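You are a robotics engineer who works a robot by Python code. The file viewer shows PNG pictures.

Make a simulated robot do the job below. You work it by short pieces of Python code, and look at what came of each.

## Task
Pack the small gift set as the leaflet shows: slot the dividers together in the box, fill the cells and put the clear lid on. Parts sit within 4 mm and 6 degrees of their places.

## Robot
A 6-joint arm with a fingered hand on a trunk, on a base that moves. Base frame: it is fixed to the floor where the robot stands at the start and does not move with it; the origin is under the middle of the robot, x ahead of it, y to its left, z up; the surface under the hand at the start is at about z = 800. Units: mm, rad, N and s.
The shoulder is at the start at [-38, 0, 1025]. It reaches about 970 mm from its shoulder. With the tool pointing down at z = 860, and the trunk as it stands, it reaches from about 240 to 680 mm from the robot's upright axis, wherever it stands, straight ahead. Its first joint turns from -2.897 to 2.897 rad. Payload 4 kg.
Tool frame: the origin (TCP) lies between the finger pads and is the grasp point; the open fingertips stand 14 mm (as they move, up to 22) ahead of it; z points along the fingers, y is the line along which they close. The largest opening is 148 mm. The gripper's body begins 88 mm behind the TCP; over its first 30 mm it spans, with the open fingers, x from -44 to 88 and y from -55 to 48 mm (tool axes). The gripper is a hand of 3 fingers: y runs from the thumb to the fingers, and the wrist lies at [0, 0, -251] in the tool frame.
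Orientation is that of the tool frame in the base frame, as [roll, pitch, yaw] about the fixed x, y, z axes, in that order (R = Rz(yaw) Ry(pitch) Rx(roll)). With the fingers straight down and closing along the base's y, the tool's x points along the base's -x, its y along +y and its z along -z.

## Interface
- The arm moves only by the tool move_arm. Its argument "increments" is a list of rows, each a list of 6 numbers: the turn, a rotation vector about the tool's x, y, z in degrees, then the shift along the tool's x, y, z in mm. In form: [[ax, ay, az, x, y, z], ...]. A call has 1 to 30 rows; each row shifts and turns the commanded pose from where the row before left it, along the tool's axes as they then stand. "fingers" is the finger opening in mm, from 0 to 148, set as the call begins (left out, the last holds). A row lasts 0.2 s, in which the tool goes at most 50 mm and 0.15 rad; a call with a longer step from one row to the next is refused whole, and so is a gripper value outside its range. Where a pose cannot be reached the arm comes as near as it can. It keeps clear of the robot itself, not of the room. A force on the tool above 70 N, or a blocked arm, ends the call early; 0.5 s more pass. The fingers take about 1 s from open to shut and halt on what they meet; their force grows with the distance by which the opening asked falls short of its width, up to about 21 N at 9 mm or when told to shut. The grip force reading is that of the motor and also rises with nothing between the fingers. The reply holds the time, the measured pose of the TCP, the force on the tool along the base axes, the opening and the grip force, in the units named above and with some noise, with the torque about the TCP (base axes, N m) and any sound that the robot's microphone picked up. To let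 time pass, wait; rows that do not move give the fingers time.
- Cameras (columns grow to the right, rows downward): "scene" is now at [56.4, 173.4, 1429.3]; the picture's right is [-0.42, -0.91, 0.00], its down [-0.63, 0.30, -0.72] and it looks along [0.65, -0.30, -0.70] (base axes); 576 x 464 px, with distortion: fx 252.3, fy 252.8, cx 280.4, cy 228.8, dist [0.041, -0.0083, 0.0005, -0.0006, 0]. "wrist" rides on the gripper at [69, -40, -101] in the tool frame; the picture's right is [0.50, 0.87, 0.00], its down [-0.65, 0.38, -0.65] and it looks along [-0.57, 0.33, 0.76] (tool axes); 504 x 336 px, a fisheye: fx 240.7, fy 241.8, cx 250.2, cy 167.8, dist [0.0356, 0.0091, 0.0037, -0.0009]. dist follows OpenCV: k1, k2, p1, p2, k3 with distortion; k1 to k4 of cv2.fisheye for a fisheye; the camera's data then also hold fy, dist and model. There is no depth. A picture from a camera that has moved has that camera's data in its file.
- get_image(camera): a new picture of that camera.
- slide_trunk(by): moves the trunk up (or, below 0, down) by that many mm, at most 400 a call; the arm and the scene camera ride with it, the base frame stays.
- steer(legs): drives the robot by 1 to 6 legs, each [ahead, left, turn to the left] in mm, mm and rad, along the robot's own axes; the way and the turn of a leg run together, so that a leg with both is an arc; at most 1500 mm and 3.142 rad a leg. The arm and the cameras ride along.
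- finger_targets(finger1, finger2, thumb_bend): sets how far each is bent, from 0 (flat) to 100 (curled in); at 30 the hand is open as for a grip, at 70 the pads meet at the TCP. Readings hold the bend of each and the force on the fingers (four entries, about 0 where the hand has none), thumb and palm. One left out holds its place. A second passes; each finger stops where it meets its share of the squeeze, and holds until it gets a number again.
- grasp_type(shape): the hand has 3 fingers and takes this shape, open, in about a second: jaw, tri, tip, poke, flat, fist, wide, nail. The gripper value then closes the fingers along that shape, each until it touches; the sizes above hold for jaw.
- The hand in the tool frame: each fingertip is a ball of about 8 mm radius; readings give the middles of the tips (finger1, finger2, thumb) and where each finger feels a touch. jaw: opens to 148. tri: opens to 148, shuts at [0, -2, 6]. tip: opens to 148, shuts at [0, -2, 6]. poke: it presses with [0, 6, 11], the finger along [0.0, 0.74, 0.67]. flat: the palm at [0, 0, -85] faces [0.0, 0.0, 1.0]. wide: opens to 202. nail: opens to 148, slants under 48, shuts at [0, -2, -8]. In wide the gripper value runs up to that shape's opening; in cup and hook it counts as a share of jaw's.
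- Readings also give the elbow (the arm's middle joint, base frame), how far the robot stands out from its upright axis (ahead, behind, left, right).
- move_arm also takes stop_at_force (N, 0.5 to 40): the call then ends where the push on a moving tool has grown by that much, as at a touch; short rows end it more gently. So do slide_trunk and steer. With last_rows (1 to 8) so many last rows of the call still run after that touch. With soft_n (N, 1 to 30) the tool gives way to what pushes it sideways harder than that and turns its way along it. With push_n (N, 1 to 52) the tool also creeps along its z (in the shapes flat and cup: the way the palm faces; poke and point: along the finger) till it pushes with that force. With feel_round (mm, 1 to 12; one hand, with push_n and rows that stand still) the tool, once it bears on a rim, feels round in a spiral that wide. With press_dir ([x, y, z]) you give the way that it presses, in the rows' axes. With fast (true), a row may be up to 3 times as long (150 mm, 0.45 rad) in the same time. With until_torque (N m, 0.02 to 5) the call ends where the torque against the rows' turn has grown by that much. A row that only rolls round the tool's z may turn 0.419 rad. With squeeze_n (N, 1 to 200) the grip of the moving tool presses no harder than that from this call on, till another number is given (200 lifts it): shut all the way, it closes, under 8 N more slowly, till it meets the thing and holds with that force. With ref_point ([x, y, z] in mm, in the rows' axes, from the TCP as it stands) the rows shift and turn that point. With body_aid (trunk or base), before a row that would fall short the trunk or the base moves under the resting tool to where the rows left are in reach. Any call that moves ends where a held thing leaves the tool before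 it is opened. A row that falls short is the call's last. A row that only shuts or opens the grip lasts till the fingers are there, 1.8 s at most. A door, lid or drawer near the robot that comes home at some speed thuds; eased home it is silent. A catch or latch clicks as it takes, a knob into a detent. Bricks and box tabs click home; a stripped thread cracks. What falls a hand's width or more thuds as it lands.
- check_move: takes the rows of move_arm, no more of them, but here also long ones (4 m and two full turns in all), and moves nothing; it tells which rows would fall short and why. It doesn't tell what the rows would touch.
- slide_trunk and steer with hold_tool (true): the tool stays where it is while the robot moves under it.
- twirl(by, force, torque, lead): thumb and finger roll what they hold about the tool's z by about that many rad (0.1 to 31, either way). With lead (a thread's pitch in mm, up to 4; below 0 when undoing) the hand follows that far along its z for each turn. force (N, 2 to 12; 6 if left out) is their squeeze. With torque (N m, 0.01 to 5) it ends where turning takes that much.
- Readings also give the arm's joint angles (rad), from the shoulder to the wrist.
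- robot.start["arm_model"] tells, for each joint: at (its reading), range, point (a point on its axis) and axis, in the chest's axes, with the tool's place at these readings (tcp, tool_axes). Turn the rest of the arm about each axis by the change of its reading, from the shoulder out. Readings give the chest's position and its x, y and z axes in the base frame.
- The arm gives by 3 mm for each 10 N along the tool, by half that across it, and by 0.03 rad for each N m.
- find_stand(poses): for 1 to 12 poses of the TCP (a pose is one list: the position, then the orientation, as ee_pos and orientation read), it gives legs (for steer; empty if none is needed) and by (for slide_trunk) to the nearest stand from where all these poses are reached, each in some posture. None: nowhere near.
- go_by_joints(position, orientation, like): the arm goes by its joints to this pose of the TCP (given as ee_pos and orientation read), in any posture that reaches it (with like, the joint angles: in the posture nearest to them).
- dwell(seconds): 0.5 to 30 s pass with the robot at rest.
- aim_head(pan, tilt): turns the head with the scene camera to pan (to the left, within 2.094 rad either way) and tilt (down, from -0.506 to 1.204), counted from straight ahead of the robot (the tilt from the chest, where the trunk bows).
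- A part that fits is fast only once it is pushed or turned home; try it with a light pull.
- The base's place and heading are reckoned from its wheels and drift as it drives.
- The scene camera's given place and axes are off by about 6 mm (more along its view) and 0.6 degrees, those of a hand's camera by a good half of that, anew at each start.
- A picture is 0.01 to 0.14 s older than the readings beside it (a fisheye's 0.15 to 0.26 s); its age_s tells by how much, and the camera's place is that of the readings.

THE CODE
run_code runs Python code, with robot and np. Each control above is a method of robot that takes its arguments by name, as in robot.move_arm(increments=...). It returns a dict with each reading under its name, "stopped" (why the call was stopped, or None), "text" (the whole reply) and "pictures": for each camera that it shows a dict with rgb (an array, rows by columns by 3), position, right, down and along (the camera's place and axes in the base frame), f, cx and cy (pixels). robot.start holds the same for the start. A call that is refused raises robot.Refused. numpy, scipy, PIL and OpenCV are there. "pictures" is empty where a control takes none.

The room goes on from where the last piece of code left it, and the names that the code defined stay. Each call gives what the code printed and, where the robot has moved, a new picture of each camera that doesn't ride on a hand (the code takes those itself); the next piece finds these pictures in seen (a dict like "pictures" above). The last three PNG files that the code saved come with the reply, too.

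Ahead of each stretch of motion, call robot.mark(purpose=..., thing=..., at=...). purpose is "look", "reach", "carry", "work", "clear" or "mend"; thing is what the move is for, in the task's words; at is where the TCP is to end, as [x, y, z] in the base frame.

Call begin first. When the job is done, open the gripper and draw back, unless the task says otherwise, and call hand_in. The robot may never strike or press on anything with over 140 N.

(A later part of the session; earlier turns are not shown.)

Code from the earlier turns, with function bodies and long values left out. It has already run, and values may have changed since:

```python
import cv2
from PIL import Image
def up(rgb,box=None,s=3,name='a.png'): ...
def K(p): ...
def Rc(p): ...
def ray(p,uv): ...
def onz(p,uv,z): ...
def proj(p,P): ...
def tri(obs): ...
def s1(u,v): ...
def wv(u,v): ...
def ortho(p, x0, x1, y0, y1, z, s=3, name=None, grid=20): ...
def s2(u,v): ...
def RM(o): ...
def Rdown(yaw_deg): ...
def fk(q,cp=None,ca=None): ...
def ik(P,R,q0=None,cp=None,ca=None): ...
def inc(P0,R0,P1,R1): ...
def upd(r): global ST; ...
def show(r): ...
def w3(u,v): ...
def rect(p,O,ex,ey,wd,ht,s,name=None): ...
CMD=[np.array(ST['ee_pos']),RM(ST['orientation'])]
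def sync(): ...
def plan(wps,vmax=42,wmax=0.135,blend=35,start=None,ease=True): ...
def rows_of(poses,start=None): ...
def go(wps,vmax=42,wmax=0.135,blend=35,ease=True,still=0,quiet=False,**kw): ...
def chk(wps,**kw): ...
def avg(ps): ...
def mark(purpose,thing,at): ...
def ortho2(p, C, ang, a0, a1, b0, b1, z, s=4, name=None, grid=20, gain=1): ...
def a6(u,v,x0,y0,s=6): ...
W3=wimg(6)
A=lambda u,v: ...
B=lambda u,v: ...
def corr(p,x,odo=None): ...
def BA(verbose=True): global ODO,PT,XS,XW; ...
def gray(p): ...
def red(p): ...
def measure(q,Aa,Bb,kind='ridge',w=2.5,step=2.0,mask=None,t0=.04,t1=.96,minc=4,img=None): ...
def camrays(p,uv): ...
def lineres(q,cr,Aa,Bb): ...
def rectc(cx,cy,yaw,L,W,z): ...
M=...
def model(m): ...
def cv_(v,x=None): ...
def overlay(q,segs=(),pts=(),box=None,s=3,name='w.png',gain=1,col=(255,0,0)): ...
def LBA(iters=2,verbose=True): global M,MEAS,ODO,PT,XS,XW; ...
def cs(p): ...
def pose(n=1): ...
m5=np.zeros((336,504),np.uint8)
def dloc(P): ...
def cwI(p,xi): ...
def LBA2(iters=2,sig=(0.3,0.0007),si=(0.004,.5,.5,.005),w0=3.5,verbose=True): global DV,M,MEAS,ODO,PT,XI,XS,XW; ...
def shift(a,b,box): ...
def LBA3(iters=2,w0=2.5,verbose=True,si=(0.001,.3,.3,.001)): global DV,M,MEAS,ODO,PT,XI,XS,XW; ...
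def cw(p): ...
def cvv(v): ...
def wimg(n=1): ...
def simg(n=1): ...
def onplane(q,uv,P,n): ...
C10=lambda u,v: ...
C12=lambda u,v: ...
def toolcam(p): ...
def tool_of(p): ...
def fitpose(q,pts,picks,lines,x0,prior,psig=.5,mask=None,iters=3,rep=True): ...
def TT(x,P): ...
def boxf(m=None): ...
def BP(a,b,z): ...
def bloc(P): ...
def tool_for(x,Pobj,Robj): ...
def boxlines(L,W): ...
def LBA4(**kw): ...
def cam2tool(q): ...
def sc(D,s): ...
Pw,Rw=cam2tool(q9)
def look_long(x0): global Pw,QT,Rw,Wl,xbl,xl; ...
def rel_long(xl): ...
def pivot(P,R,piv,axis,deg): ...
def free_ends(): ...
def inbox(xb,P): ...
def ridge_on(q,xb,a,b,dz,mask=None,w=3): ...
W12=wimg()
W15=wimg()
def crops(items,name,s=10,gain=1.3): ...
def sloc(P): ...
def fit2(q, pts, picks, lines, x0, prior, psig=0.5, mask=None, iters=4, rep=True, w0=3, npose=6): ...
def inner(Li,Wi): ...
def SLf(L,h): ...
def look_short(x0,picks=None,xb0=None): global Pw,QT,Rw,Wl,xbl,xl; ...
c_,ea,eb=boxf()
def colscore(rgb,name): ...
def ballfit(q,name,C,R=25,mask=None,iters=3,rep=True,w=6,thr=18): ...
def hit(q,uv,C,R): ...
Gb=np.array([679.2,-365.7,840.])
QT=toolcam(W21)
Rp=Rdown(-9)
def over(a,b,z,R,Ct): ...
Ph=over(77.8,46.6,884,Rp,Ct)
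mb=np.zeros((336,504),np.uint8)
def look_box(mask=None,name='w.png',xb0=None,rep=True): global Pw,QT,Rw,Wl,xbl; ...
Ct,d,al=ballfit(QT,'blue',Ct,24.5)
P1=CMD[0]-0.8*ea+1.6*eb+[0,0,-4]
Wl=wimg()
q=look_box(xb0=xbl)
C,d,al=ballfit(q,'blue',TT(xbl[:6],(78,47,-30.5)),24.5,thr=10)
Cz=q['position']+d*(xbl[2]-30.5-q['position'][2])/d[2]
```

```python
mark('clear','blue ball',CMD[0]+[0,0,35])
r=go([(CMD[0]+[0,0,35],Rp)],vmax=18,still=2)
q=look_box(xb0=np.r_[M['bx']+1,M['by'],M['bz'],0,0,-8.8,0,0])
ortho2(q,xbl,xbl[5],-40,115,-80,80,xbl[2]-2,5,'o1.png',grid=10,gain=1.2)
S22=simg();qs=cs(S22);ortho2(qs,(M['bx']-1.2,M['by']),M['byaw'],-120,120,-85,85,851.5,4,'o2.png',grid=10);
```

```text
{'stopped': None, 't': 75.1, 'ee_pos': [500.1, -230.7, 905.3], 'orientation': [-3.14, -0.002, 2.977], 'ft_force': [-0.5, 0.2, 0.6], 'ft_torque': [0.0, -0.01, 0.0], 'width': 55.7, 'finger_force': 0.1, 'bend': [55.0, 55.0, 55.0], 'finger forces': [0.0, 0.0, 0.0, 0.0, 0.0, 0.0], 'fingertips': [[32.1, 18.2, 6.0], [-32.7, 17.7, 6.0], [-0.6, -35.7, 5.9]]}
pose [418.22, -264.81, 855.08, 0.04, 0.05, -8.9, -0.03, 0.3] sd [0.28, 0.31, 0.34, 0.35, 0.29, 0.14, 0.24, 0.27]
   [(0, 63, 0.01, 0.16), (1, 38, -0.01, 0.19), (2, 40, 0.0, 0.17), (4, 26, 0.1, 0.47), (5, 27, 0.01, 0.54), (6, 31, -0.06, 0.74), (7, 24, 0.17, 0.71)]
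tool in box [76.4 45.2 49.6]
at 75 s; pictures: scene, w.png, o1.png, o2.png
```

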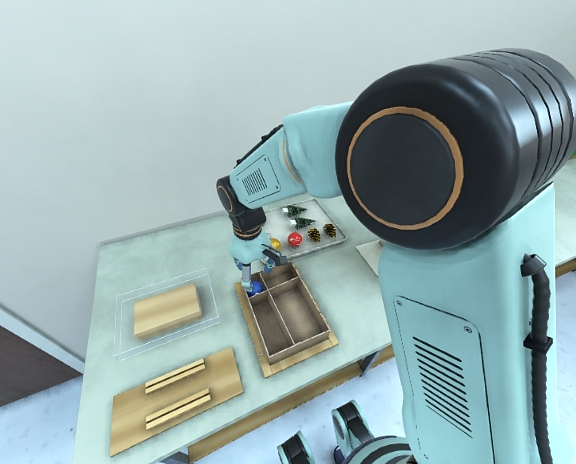

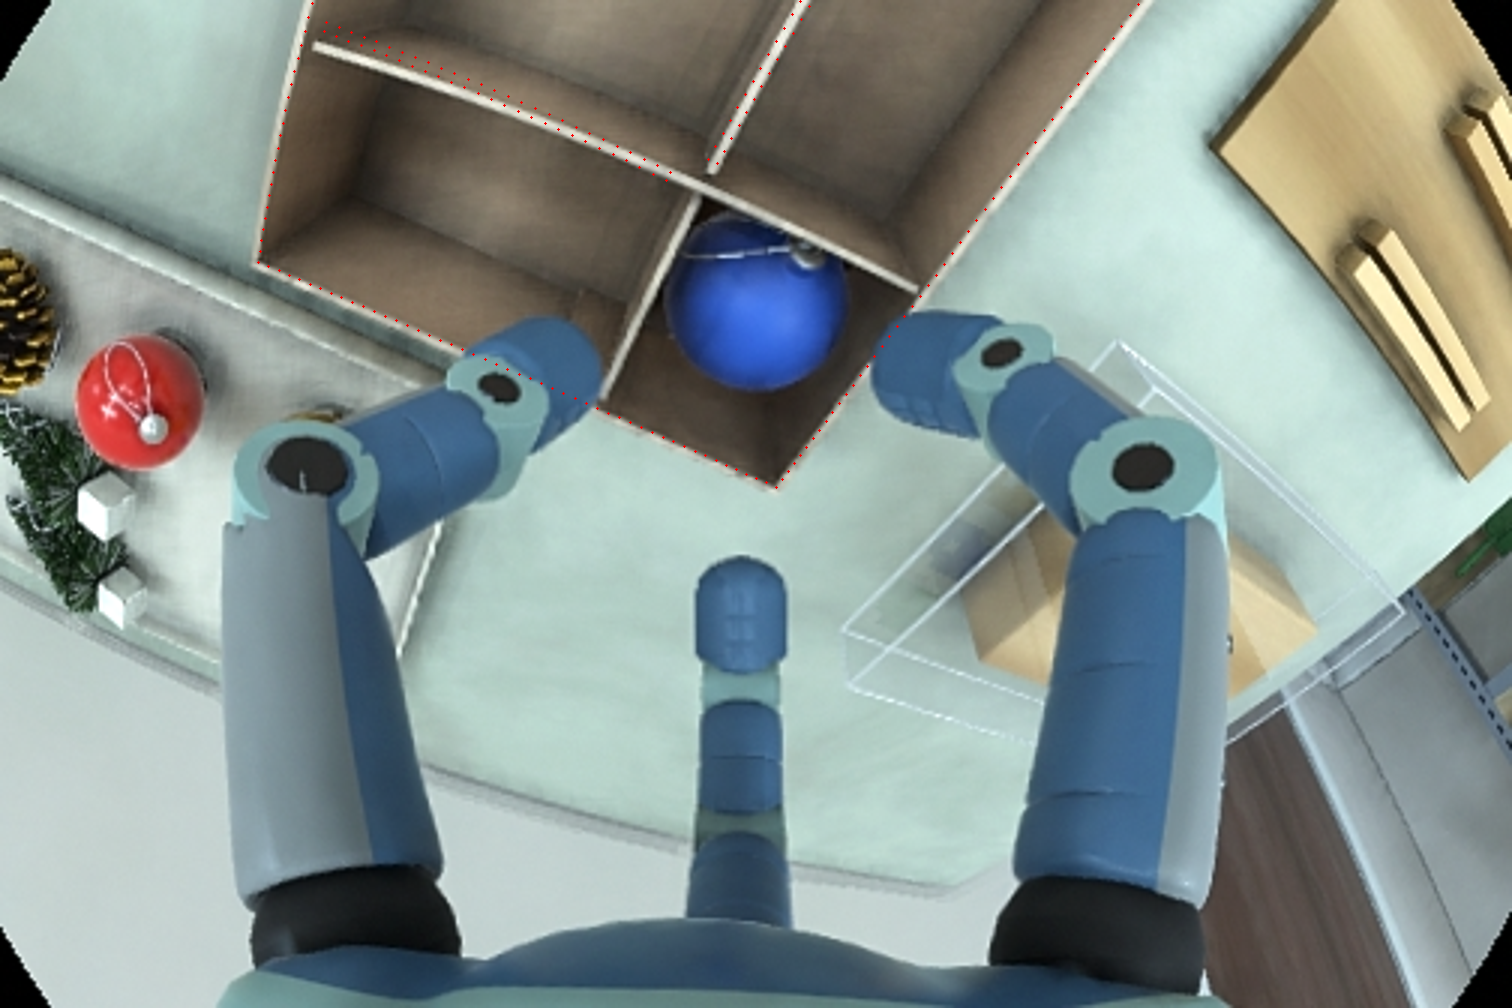

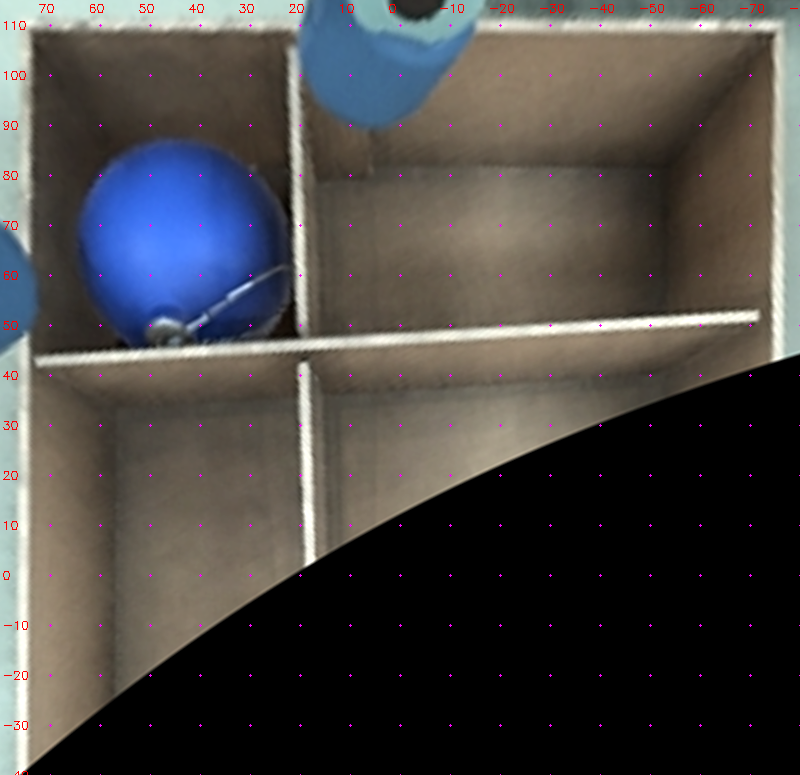

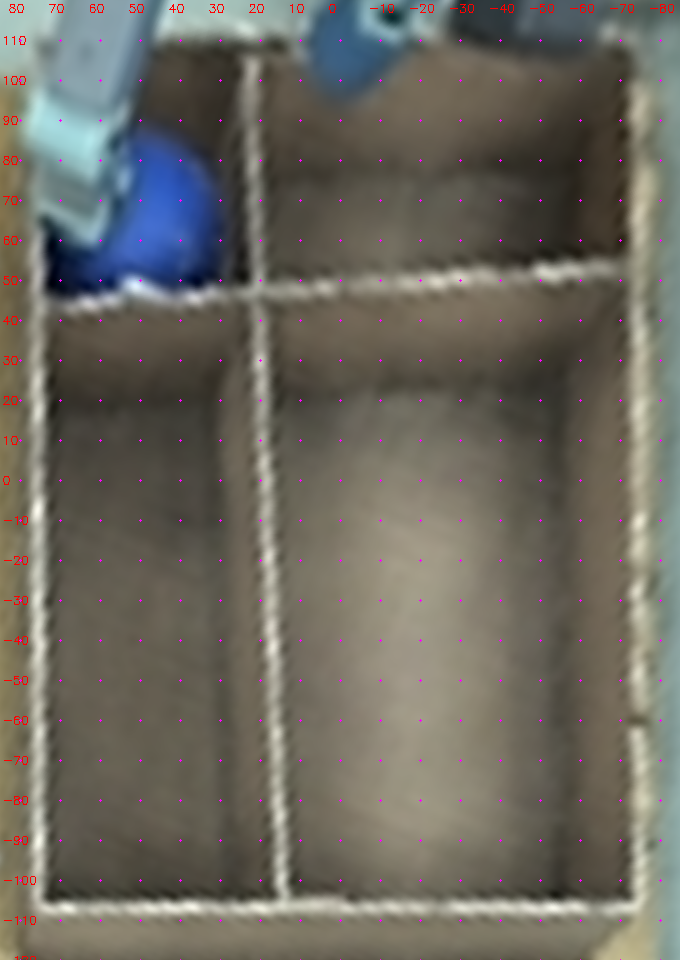

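```python
W22=Wl
ims=[]
for W_ in (W15,W12,W22,W3):
    QT=toolcam(W_);im=np.ascontiguousarray(rect(QT,np.array([4.,-100,-70]),np.array([0,1.,0]),np.array([0,0,1.]),110,100,3.3))
    for y in range(-100,11,10):
        for z in range(-70,31,10):
            cv2.circle(im,(int((y+110)*3.3),int((z+80)*3.3)),1,(255,0,0),-1)
        if y%20==0: cv2.putText(im,str(y),(int((y+110)*3.3)-10,12),0,.35,(255,0,0),1)
    for z in range(-70,31,10): cv2.putText(im,str(z),(0,int((z+80)*3.3)+3),0,.35,(255,0,0),1)
    ims.append(im)
Image.fromarray(cv2.resize(np.vstack([np.hstack(ims[:2]),np.hstack(ims[2:])]),None,fx=1.6,fy=1.6,interpolation=cv2.INTER_CUBIC)).save('o1.png')
```

```text
at 75 s; pictures: o1.png
```

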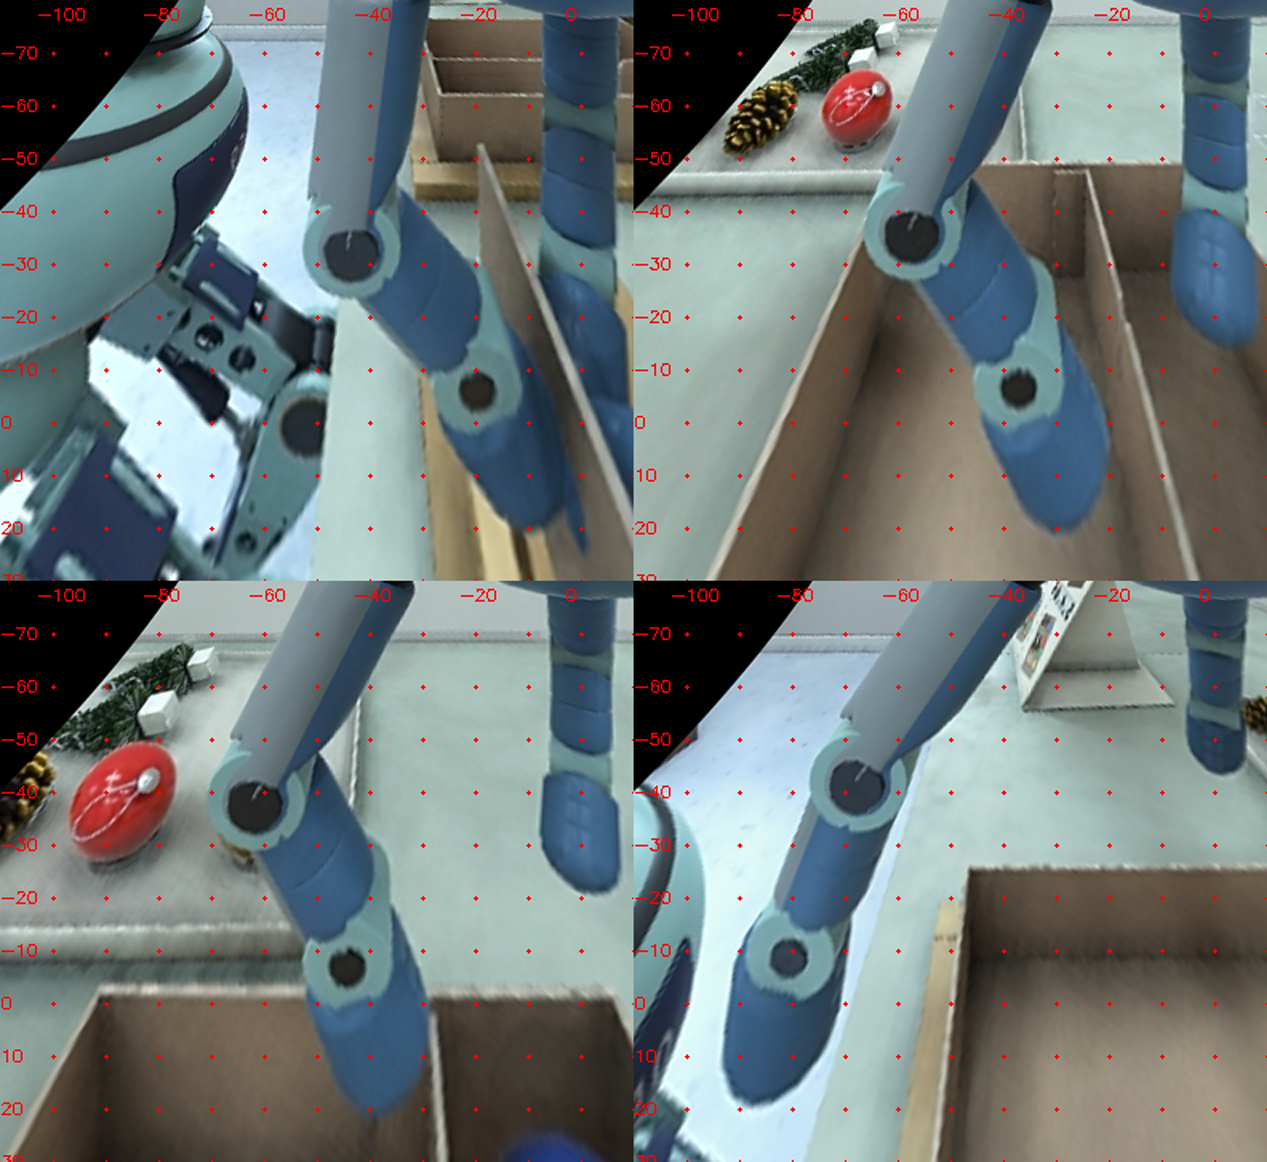

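```python
DIVS=np.array([19.9,2.1,46.3,3.5]) # long: b at the crossing, angle; short: a at the crossing, angle
def divlines(x):
    b0,t1,a0,t2=x;t1=np.tan(np.radians(t1));t2=np.tan(np.radians(t2))
    lb=lambda a,o:(a,b0+o+(a-47)*t1,-2);sh=lambda b,o:(a0+o-(b-19)*t2,b,-2)
    return [(lb(-100,-1),lb(40,-1),(0,1,0)),(lb(-100,1),lb(40,1),(0,-1,0)),(lb(54,-1),lb(100,-1),(0,1,0)),(lb(54,1),lb(100,1),(0,-1,0)),(sh(-70,-1),sh(70,-1),(1,0,0)),(sh(-70,1),sh(70,1),(-1,0,0))]
BOX=np.array([417.3,-264.5,854.,0,0,-8.9])
def look_box(mask=None,name='w.png',div=None,rep=True,w0=3):
    global Wl,xbl,Pw,Rw,QT,DIVS
    Wl=wimg();QT=toolcam(Wl);q=cw(Wl);mask=mb if mask is None else mask
    xbl=fit2(q,{},{},inner(215,147),BOX,lambda x:np.r_[x[3]/.2,x[4]/.2,(x[:3]-BOX[:3])/2,(x[5]-BOX[5])/.7],mask=mask,iters=5,rep=False,w0=4)
    d0=DIVS.copy() if div is None else np.array(div,float);xb_=xbl.copy()
    x=fit2(q,{},{},lambda x:inner(215,147)+divlines(x[6:]),np.r_[xbl,d0],lambda x:np.r_[x[3]/.2,x[4]/.2,(x[:3]-BOX[:3])/2,(x[5]-BOX[5])/.7,(x[6:]-d0)/3],mask=mask,iters=6,rep=rep,w0=w0)
    xbl=x[:6];DIVS=x[6:]
    Pw,Rw=cam2tool(q);print('tool in box',inbox(xbl,Pw),'cmd in box',inbox(xbl,CMD[0]),'dividers',DIVS)
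    overlay(q,[(TT(xbl,a),TT(xbl,b)) for a,b,_ in inner(215,147)+divlines(DIVS)],s=3,gain=1.1,name=name)
    return q
q=look_box(mask=m5)
BOX[[0,1,5]]=[417.6,-264.5,xbl[5]]
def BP(a,b,z): return TT(np.r_[BOX[:2],0,0,0,BOX[5]],(a,b,z))
ea,eb=BP(1,0,0)-BP(0,0,0),BP(0,1,0)-BP(0,0,0)
mshut=np.zeros((336,504),np.uint8)
cv2.fillPoly(mshut,[(np.array([(240,1008),(260,850),(375,480),(420,440),(590,415),(670,370),(760,370),(880,380),(910,410),(1060,450),(1190,870),(1300,1008),(985,940),(930,600),(840,535),(800,520),(800,905),(675,905),(685,540),(640,565),(500,600),(475,930)])/3).astype(np.int32)],1)
mark('mend','short divider',BP(67.5,-45,856))
r=go([(BP(80,-45,888),Rp),(BP(80,-45,856),Rp,14)],fingers=2,squeeze_n=7,quiet=True)
r=go([(BP(67.5,-45,856),Rp,3)],ease=False,still=2,stop_at_force=3)
q=look_box(mask=mshut,div=[DIVS[0],DIVS[1],46.5,1],w0=5)
```

```text
pose [418.6, -264.61, 854.71, -0.1, 0.03, -9.17, 19.56, 2.21, 45.86, 3.86] sd [0.18, 0.19, 0.25, 0.18, 0.17, 0.11, 0.12, 0.13, 0.17, 0.11]
   [(0, 75, -0.0, 0.09), (1, 62, 0.0, 0.22), (2, 40, -0.0, 0.12), (4, 26, 0.0, 0.07), (5, 27, 0.0, 0.09), (6, 22, -0.0, 0.1), (7, 21, -0.0, 0.12), (8, 102, -0.0, 0.1), (9, 102, 0.04, 0.08)]
tool in box [75.9 45.2 50. ] cmd in box [75.2 46.5 50.9] dividers [19.6  2.2 45.9  3.9]
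{'stopped': None, 't': 78.5, 'ee_pos': [476.1, -319.2, 854.2], 'orientation': [-3.14, -0.002, 2.979], 'ft_force': [-0.2, -0.3, 0.0], 'ft_torque': [0.01, -0.02, 0.02], 'width': 0.0, 'finger_force': 6.4, 'bend': [70.0, 70.0, 70.0], 'finger forces': [0.1, 0.0, 0.0, 0.0, 0.0, 0.0], 'fingertips': [[5.4, 4.6, 7.7], [-7.4, 4.1, 5.8], [0.2, -4.7, 7.3]]}
pose [416.18, -264.57, 854.12, -0.84, -0.01, -9.01, 19.23, 2.2, 46.07, -0.18] sd [0.61, 0.1, 0.47, 0.32, 0.14, 0.13, 0.3, 0.15, 0.42, 0.17]
   [(0, 83, -0.0, 0.06), (1, 40, 0.15, 0.71), (2, 75, -0.0, 0.15), (4, 100, 0.0, 0.07), (5, 100, -0.09, 0.12), (6, 5, 0.1, 0.08), (7, 4, -0.11, 0.09), (8, 41, -0.09, 0.08), (9, 36, 0.05, 0.07)]
tool in box [ 70.  -45.4  -1. ] cmd in box [ 68.8 -44.9   1.1] dividers [19.2  2.2 46.1 -0.2]
at 79 s; pictures: scene, w.png
```

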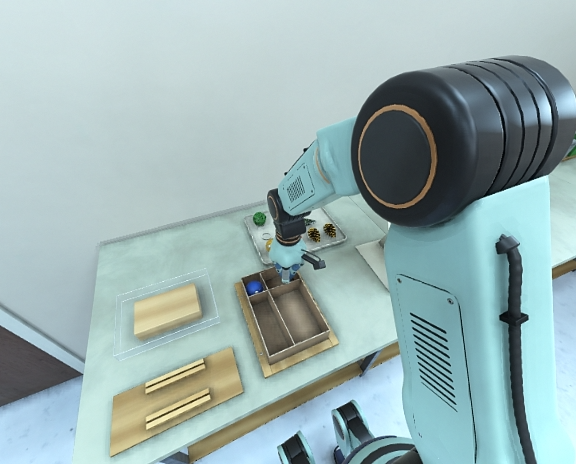

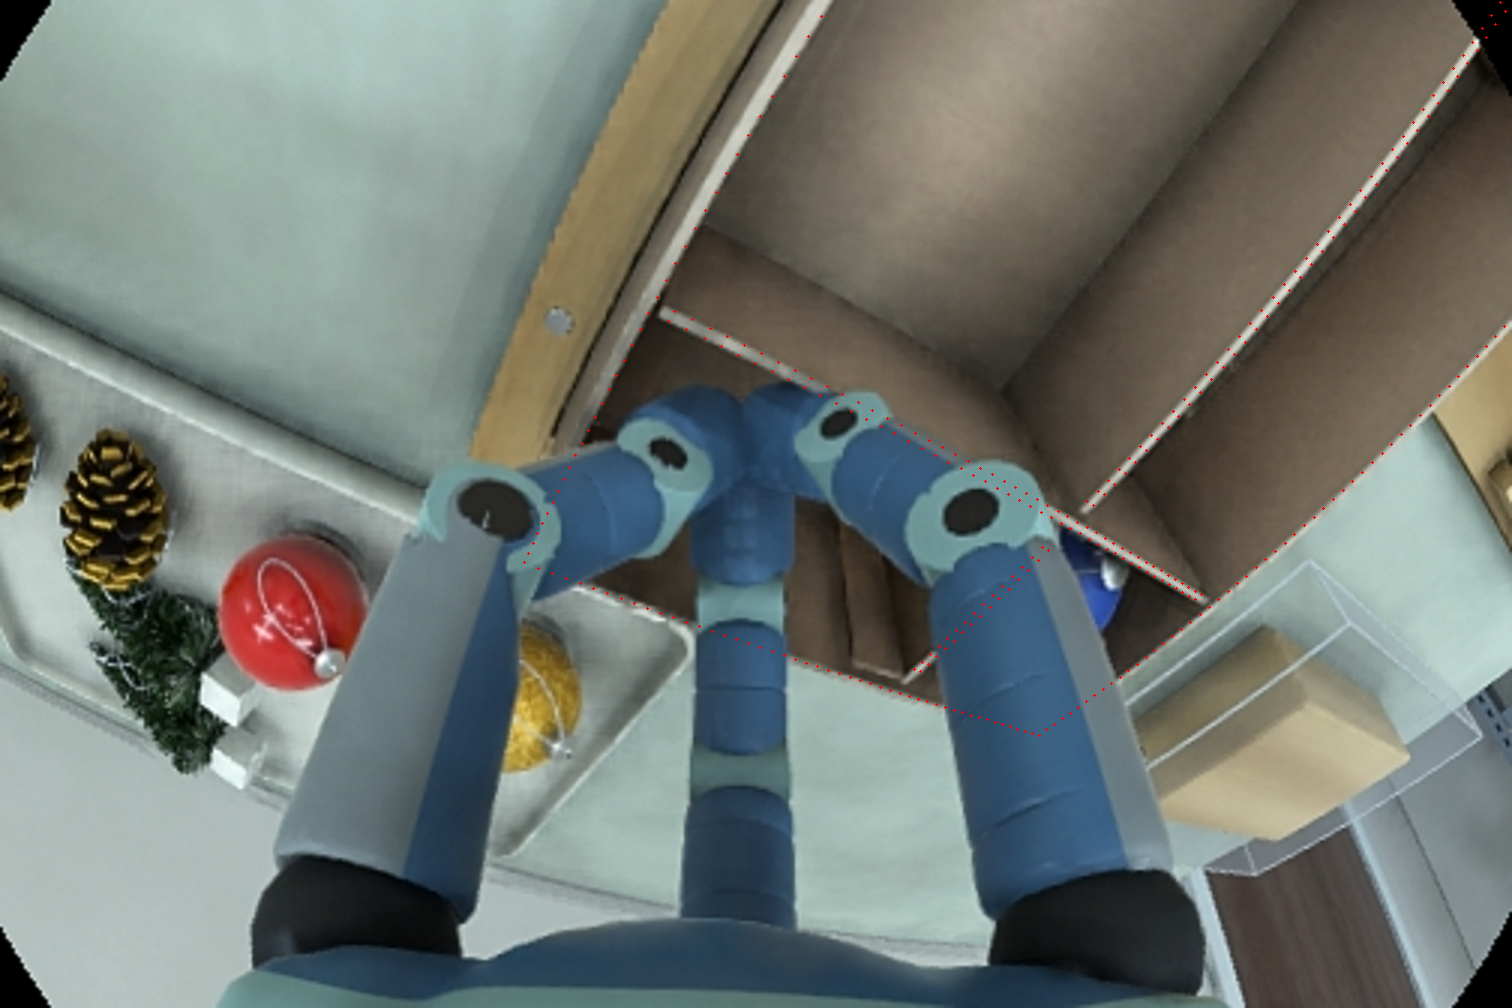

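```python
mark('mend','long divider',BP(-68,-0.5,857))
r=go([(BP(70,-44,884),Rp,14),(BP(-68,-14,884),Rp),(BP(-68,-14,857),Rp,14)],blend=22,quiet=True)
r=go([(BP(-68,-0.5,857),Rp,3)],ease=False,still=2,stop_at_force=3)
q=look_box(mask=mshut,div=[19.2,.5,DIVS[2],DIVS[3]],w0=5)
```

```text
{'stopped': None, 't': 82.3, 'ee_pos': [351.3, -254.4, 856.0], 'orientation': [-3.14, -0.004, 2.979], 'ft_force': [0.1, 0.2, -0.8], 'ft_torque': [0.03, 0.0, 0.01], 'width': 0.0, 'finger_force': 6.9, 'bend': [70.0, 70.0, 70.0], 'finger forces': [0.0, 0.0, 0.0, 0.0, 0.0, 0.0], 'fingertips': [[5.4, 4.6, 7.7], [-7.4, 4.1, 5.8], [0.2, -4.7, 7.3]]}
pose [418.11, -263.63, 854.77, -0.06, 0.17, -9.13, 20.44, 2.23, 46.38, -0.7] sd [0.07, 0.12, 0.14, 0.16, 0.05, 0.06, 0.16, 0.09, 0.26, 0.71]
   [(0, 42, -0.0, 0.12), (1, 32, -0.0, 0.09), (2, 101, -0.0, 0.11), (3, 135, 0.0, 0.17), (4, 16, 0.01, 0.07), (5, 17, -0.09, 0.07), (6, 11, 0.19, 0.07), (7, 11, -0.1, 0.07), (8, 29, -0.3, 0.09), (9, 30, 0.34, 0.1)]
tool in box [-67.2  -1.7   2. ] cmd in box [-68.4  -1.4   2. ] dividers [20.4  2.2 46.4 -0.7]
at 82 s; pictures: scene, w.png
```

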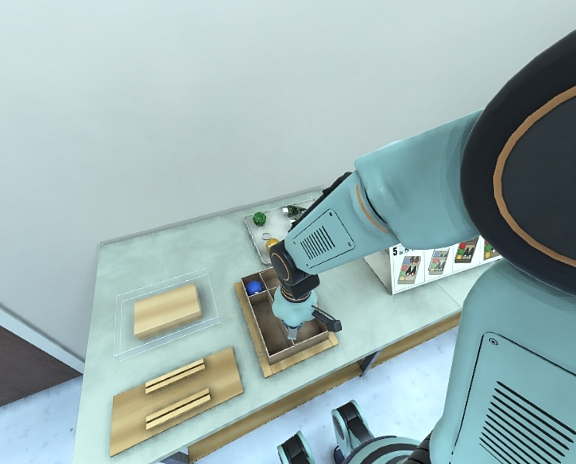

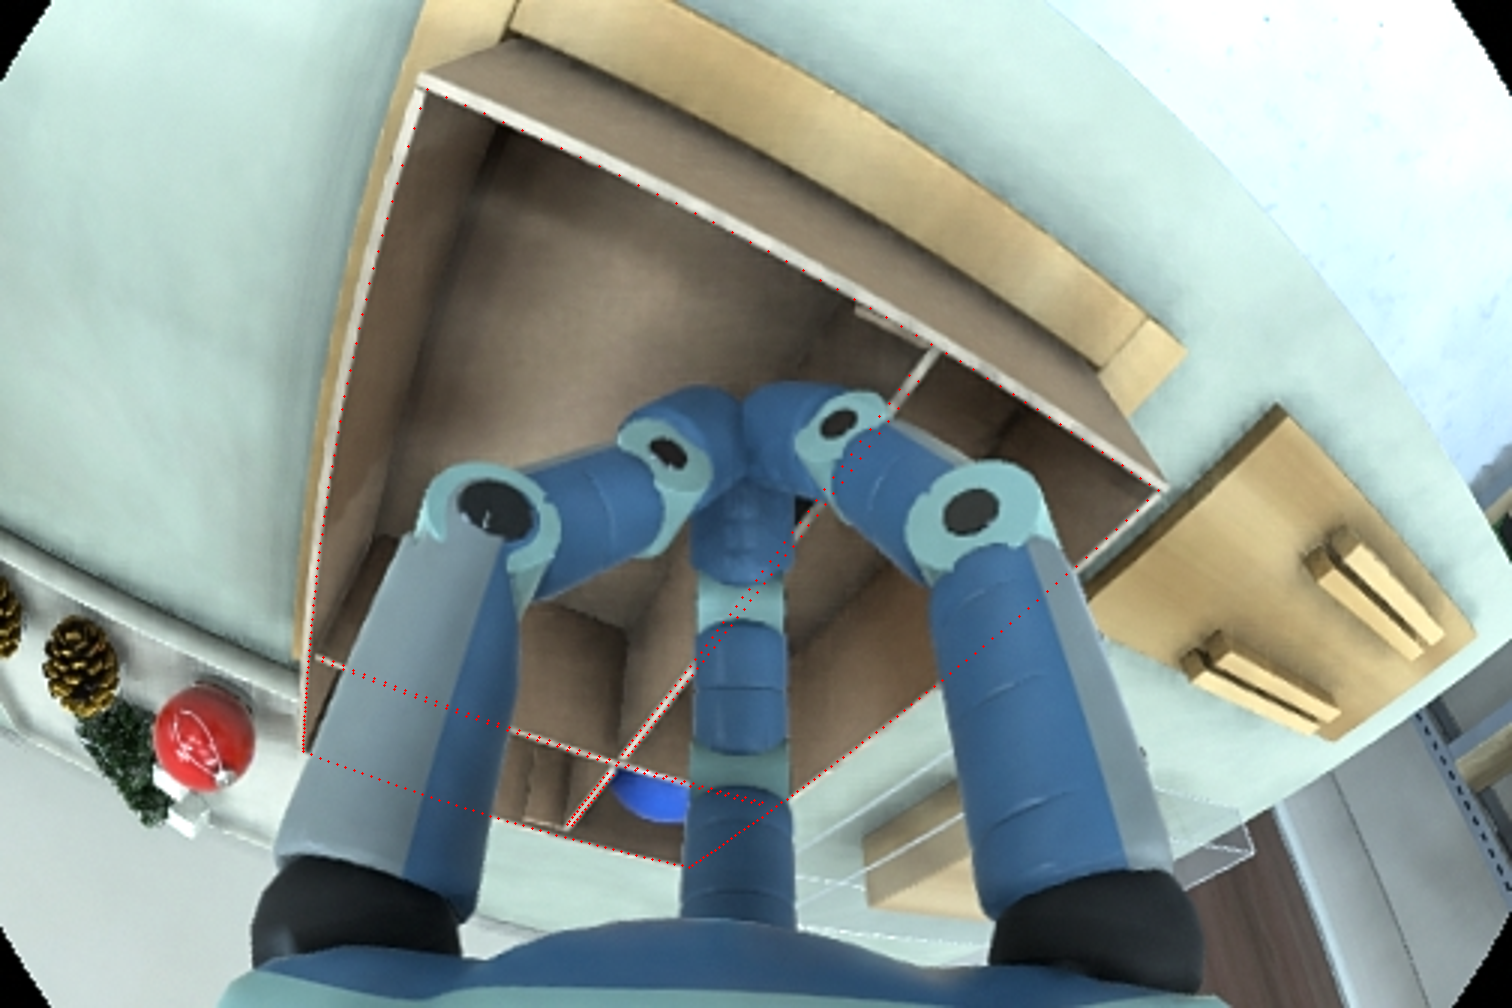

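```python
mark('mend','long divider',BP(-68,3.1,857))
r=go([(BP(-68,3.1,857),Rp,2)],ease=False,still=2,stop_at_force=3)
q=look_box(mask=mshut,div=[20.3,.6,DIVS[2],DIVS[3]],w0=4)
```

```text
{'stopped': None, 't': 83.3, 'ee_pos': [351.2, -250.2, 855.4], 'orientation': [-3.14, -0.004, 2.979], 'ft_force': [0.2, -0.7, -0.8], 'ft_torque': [-0.02, -0.02, -0.01], 'width': 0.0, 'finger_force': 6.4, 'bend': [70.0, 70.0, 70.0], 'finger forces': [0.0, 0.0, 0.0, 0.0, 0.0, 0.0], 'fingertips': [[5.4, 4.6, 7.7], [-7.4, 4.1, 5.8], [0.2, -4.7, 7.3]]}
pose [417.53, -263.72, 854.39, -0.07, 0.16, -9.21, 21.18, 0.91, 46.53, -0.73] sd [0.07, 0.12, 0.13, 0.17, 0.05, 0.06, 0.16, 0.08, 0.24, 0.55]
   [(0, 41, 0.0, 0.13), (1, 33, -0.01, 0.1), (2, 108, 0.0, 0.12), (3, 137, 0.09, 0.2), (4, 19, 0.0, 0.07), (5, 20, -0.1, 0.1), (6, 11, 0.2, 0.04), (7, 11, -0.1, 0.05), (8, 31, -0.3, 0.1), (9, 30, 0.35, 0.11)]
tool in box [-66.3   2.    1.9] cmd in box [-67.8   2.3   2.4] dividers [21.2  0.9 46.5 -0.7]
at 83 s; pictures: scene, w.png
```

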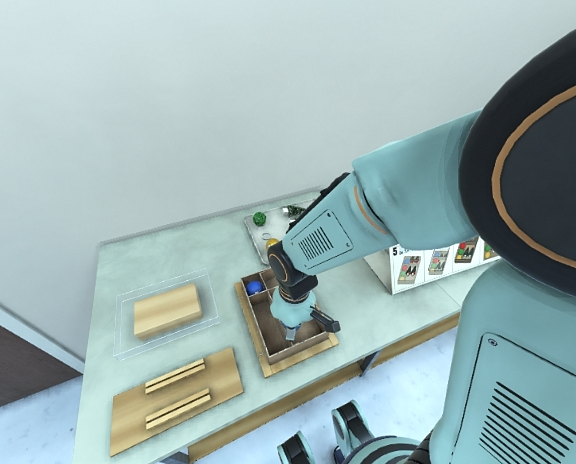

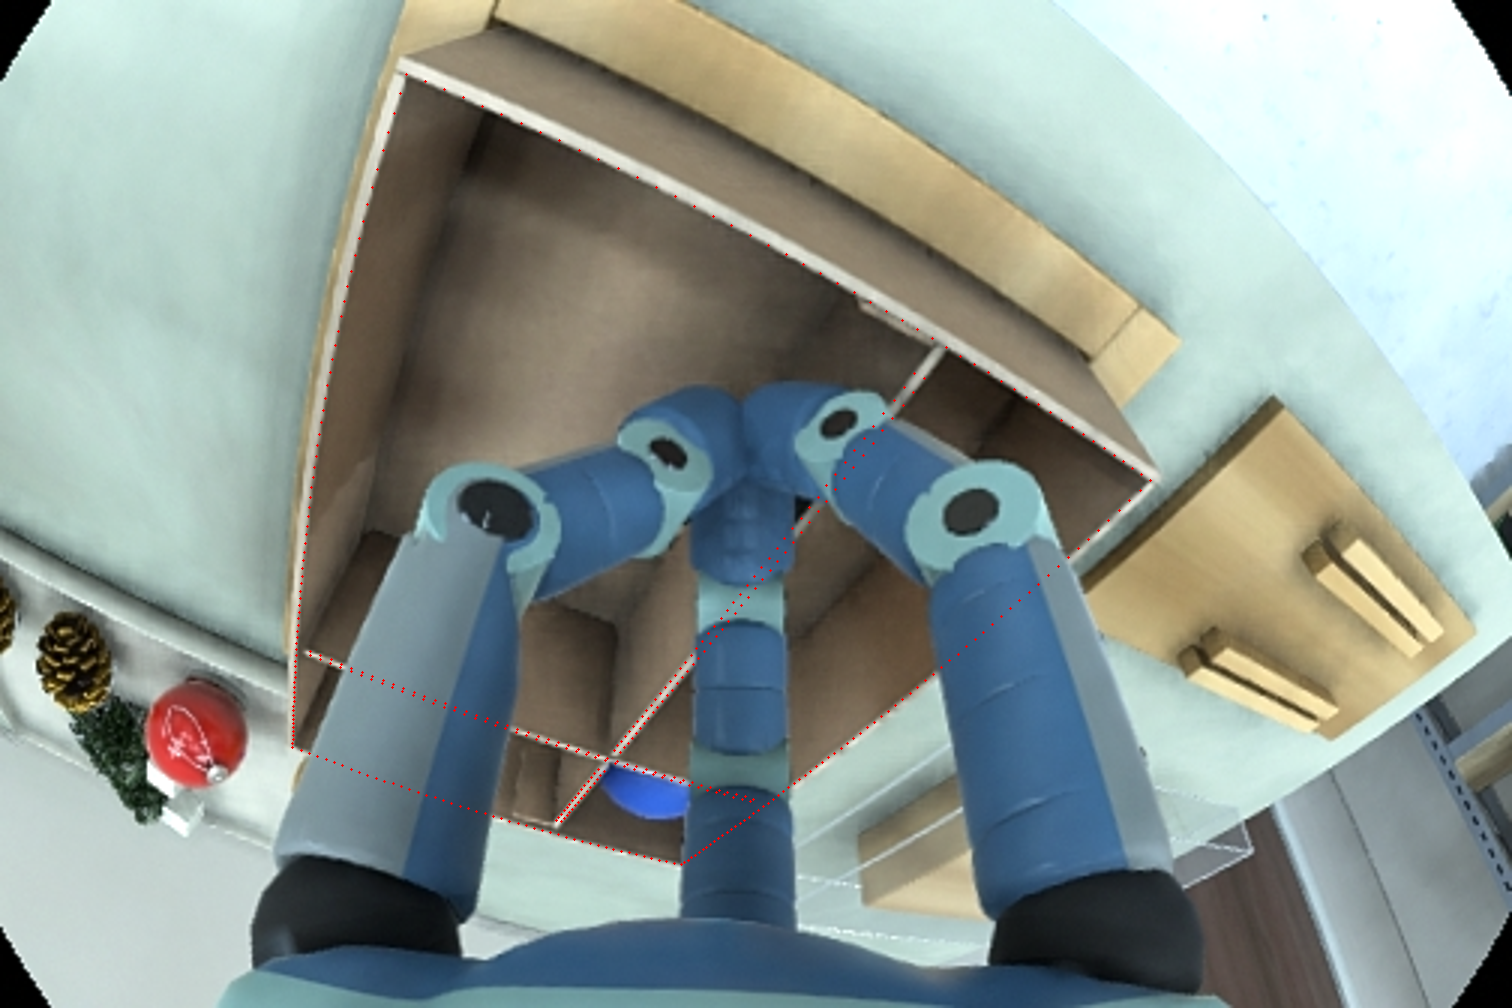

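```python
def pick_ball(name,C,yaw,R=None,pre=(),zg=844.,op=68):
    global Ct,QT,Wl
    R=Rdown(yaw) if R is None else R
    G=np.array([C[0],C[1],826.5])-R[:,2]*(zg-826.5)
    mark('reach',name+' ball',G)
    r=go(list(pre)+[(G-R[:,2]*50,R),(G,R,16)],blend=30,fingers=op,quiet=True);print(r['stopped'],r['ee_pos'],r['ft_force'],r['width'])
    if r['stopped']: return None
    r=go([],still=1,fingers=0,squeeze_n=7)
    Wl=wimg();QT=toolcam(Wl);Ct,d,al=ballfit(QT,name,[0,0,16],24.5)
    return G
mark('clear','long divider',BP(-66,0,888))
r=go([(BP(-66,0,888),Rp)],vmax=16,quiet=True)
G=pick_ball('red',(596.6,-427.9),-99)
up(Wl['rgb'],None,3,'w.png')
```

```text
None [597.3, -428.9, 844.1] [0.0, -0.4, 0.0] 67.9
{'stopped': None, 't': 89.7, 'ee_pos': [597.7, -429.8, 843.9], 'orientation': [3.14, 0.0, 1.414], 'ft_force': [0.5, 0.4, 0.3], 'ft_torque': [-0.03, -0.01, 0.02], 'width': 43.8, 'finger_force': 6.8, 'bend': [58.0, 59.0, 58.0], 'finger forces': [2.3, 1.9, 0.0, 0.0, 2.6, 0.0], 'fingertips': [[26.7, 15.1, 6.2], [-25.4, 13.3, 5.5], [0.2, -30.9, 5.9]]}
red n 82 inl 72 C [-0.4 -0.2 17.9]
at 90 s; pictures: scene, w.png
```

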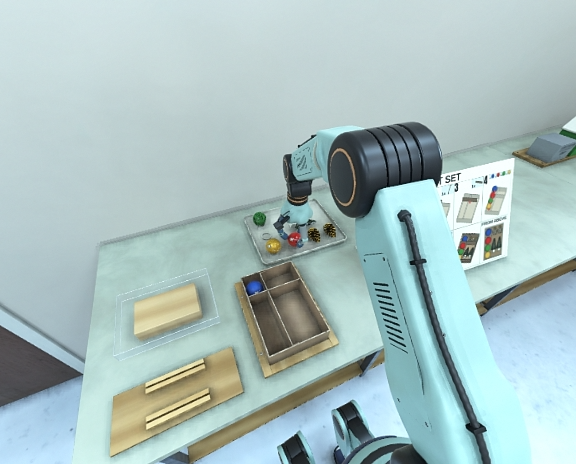

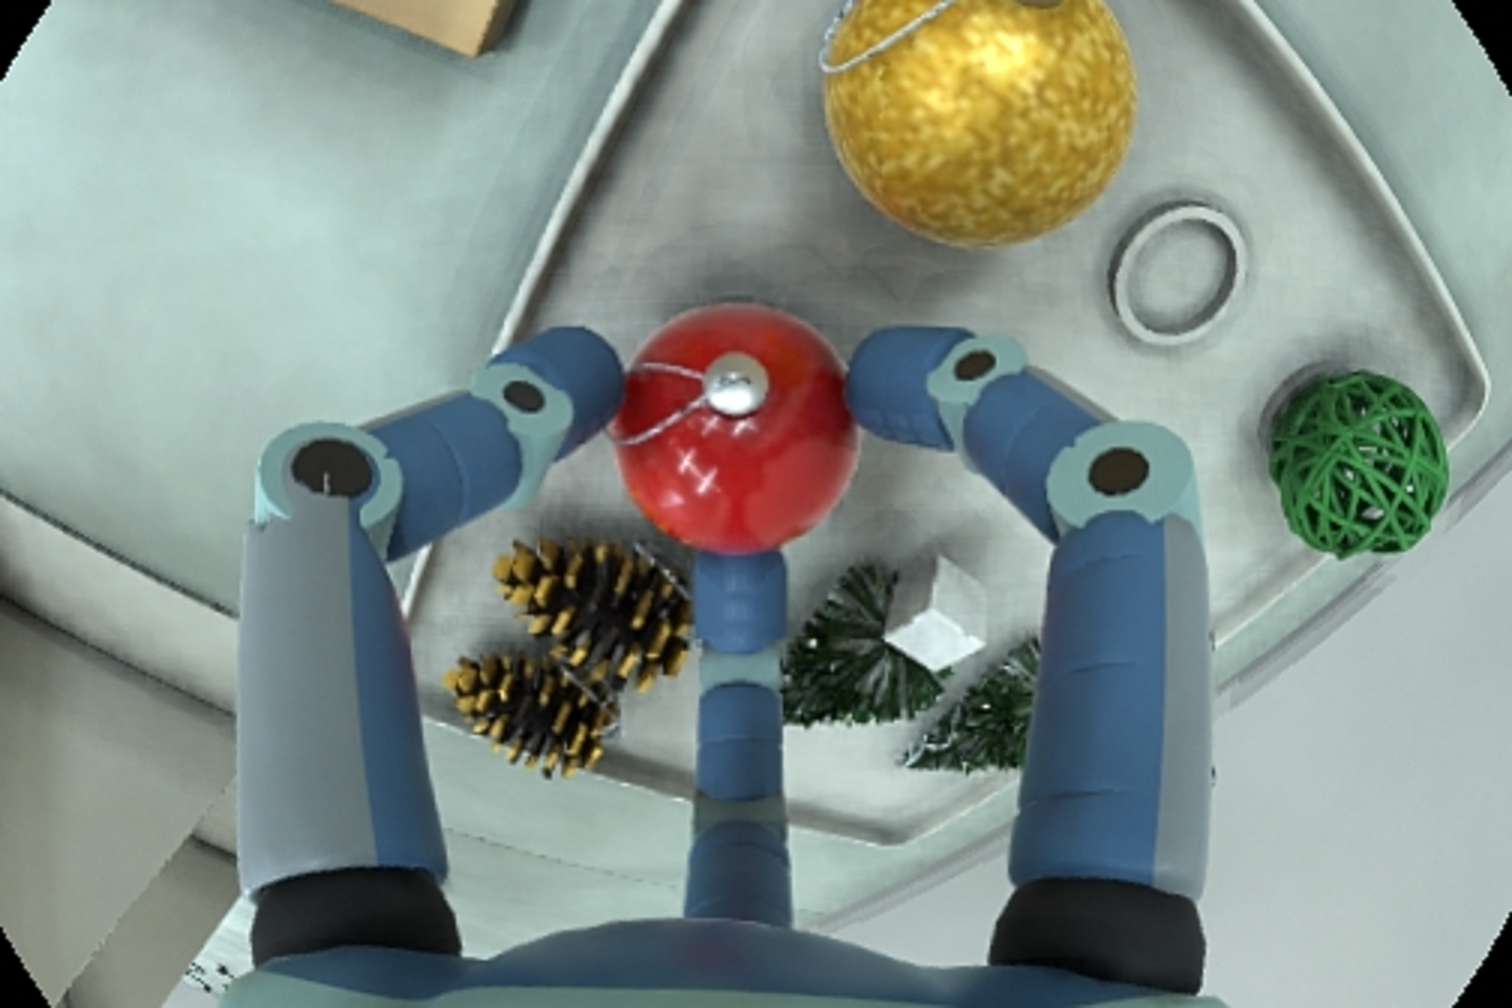

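```python
W23=Wl
BOX[[0,1,2,5]]=[417.5,-264.1,854.4,-9.15]
def carry_ball(name,a,b,yaw,zh=889,pre=None):
    global Ct
    R=Rdown(yaw);Ph=over(a,b,zh,R,Ct)
    mark('carry',name+' ball',Ph)
    P=CMD[0];up_=P-CMD[1][:,2]*20;d=Ph-P;d[2]=0;d/=np.linalg.norm(d)
    r=go([(up_,None,12),(np.r_[up_[:2]+12*d[:2],914],None,30),(np.r_[Ph[:2]-10*d[:2],916],R),(Ph,R,14)],blend=30,still=2)
    if r['stopped']: return
    q=look_box()
    Ct,d,al=ballfit(QT,name,Ct,24.5);pos=inbox(xbl,Pw+Rw@Ct);print('ball in box',pos);return pos
pos=carry_ball('red',19.5,47.2,-36)
```

```text
{'stopped': None, 't': 93.5, 'ee_pos': [444.1, -220.6, 886.9], 'orientation': [-3.139, 0.0, 2.514], 'ft_force': [0.3, 0.9, 0.3], 'ft_torque': [0.01, -0.02, 0.0], 'width': 42.8, 'finger_force': 7.1, 'bend': [59.0, 59.0, 58.0], 'finger forces': [6.1, 5.6, 0.1, 0.0, 5.3, 0.1], 'fingertips': [[25.5, 16.1, 6.4], [-23.8, 13.9, 6.3], [0.5, -29.1, 5.7]]}
pose [417.01, -264.57, 854.29, 0.0, -0.01, -9.23, 20.67, 0.95, 46.53, -0.73] sd [0.47, 0.1, 0.17, 0.16, 0.14, 0.08, 0.15, 0.1, 3.0, 3.0]
   [(0, 65, 0.0, 0.13), (1, 44, 0.0, 0.17), (2, 71, 0.0, 0.05), (4, 52, -0.0, 0.16), (5, 52, -0.0, 0.17), (6, 14, 0.01, 0.15), (7, 13, -0.09, 0.2)]
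tool in box [20.2 46.6 33.5] cmd in box [19.6 48.1 34.7] dividers [20.7  1.  46.5 -0.7]
red n 71 inl 62 C [-0.1 -0.1 17.6]
ball in box [20.2 46.5 15.9]
at 94 s; pictures: scene, w.png
```

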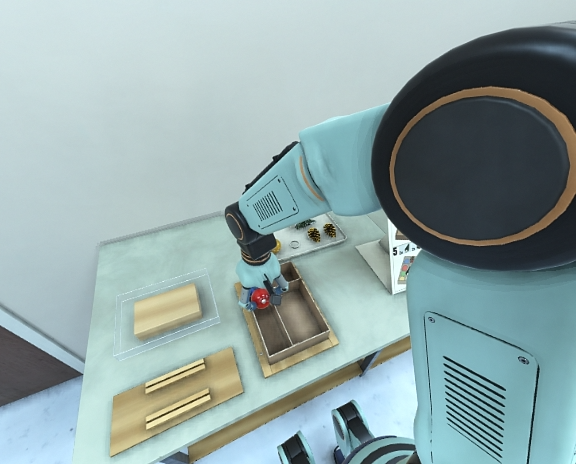

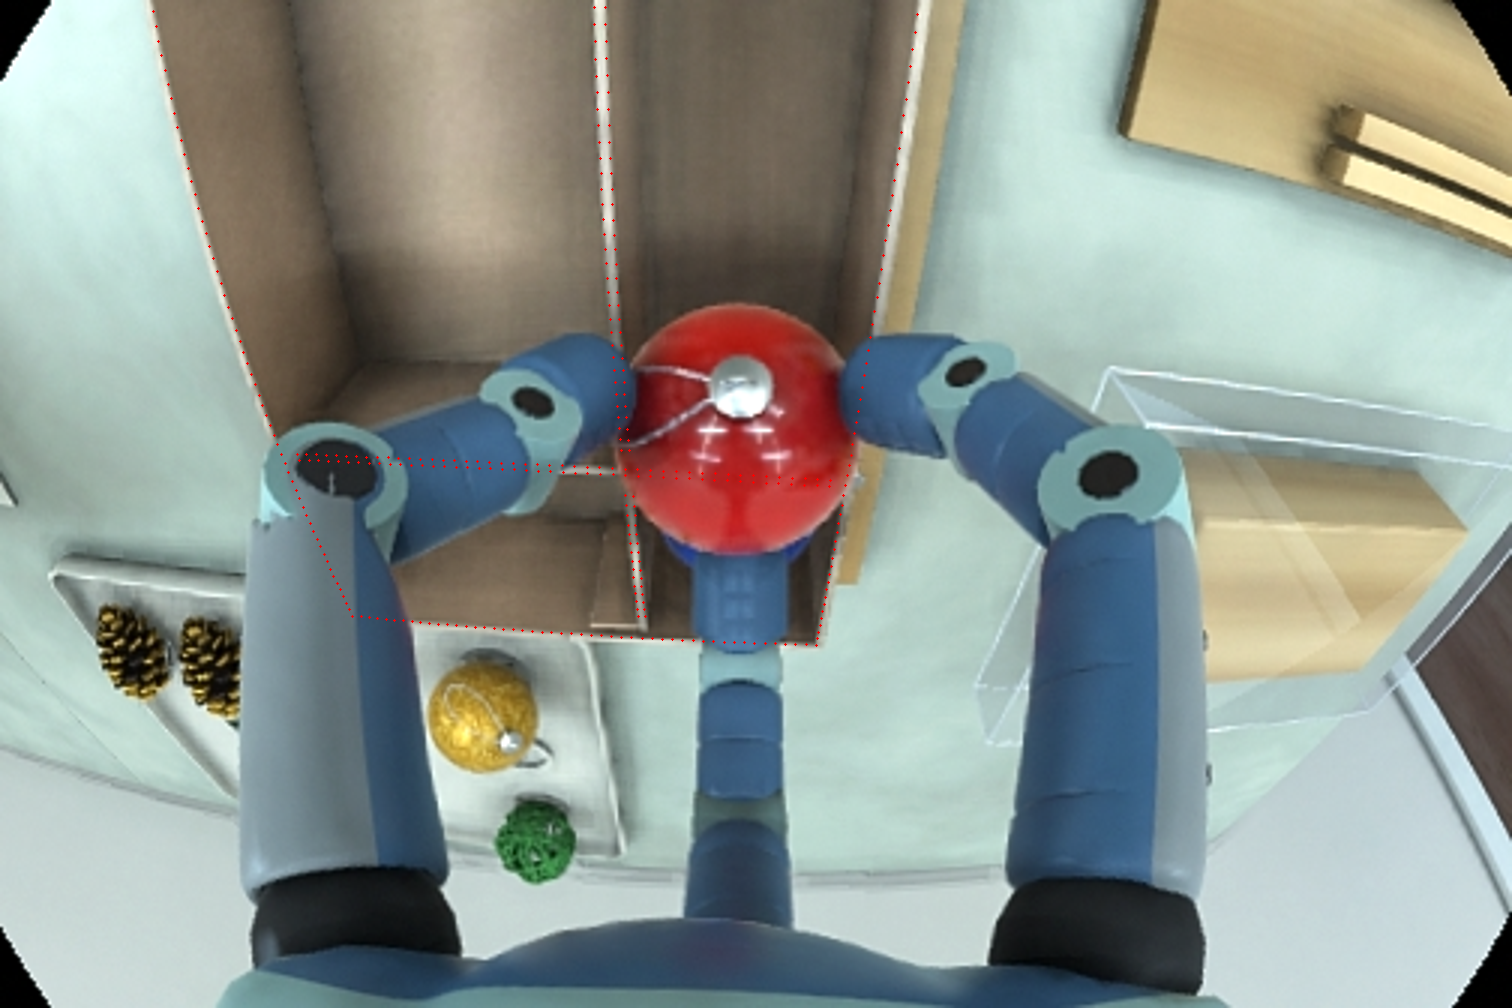

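```python
def drop_ball(name,pos,a,b,ztool=19.5):
    dz=ztool-inbox(xbl,Pw)[2]
    P1=CMD[0]+(a-pos[0])*ea+(b-pos[1])*eb+[0,0,-4];P2=np.r_[P1[:2],CMD[0][2]+dz]
    mark('carry',name+' ball',P2)
    r=go([(P1,None,4),(P2,None,4)],ease=False,blend=0,quiet=True);print(r['stopped'],r['ee_pos'],r['ft_force'])
    mark('clear',name+' ball',P2)
    r=go([],still=4,fingers=round(r['width']+11))
    q=look_box()
    C,d,al=ballfit(q,name,TT(xbl,(a,b,-30.5)),24.5,thr=10,w=9);Cz=q['position']+d*(xbl[2]-30.5-q['position'][2])/d[2];print('landed',inbox(xbl,C),inbox(xbl,Cz))
drop_ball('red',pos,19.7,47.3)
```

```text
None [443.9, -218.2, 873.4] [-0.3, 0.7, 0.3]
{'stopped': None, 't': 96.3, 'ee_pos': [443.9, -218.1, 873.5], 'orientation': [-3.139, -0.002, 2.514], 'ft_force': [0.0, 0.0, 0.4], 'ft_torque': [-0.03, -0.01, -0.02], 'width': 53.4, 'finger_force': 0.2, 'bend': [55.0, 56.0, 55.0], 'finger forces': [0.1, 0.0, 0.0, 0.0, 0.0, 0.0], 'fingertips': [[30.1, 18.1, 5.8], [-29.9, 17.6, 5.5], [0.6, -34.9, 5.8]]}
pose [415.33, -263.2, 854.06, 0.13, 0.06, -9.31, 20.68, 0.99, 46.79, 0.21] sd [0.53, 0.11, 0.2, 0.2, 0.14, 0.07, 0.17, 0.09, 0.35, 1.06]
   [(0, 71, -0.0, 0.15), (1, 42, 0.0, 0.19), (2, 79, 0.0, 0.1), (4, 51, 0.0, 0.13), (5, 52, 0.0, 0.14), (6, 20, 0.0, 0.19), (7, 20, 0.0, 0.15), (8, 9, 0.1, 0.07), (9, 10, -0.01, 0.08)]
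tool in box [20.2 47.9 19.8] cmd in box [20.8 47.9 20.8] dividers [20.7  1.  46.8  0.2]
red n 86 inl 73 C [ 443.3 -220.3  823.6]
landed [ 20.7  46.8 -30.5] [ 20.7  46.8 -30.6]
at 96 s; pictures: scene, w.png
```

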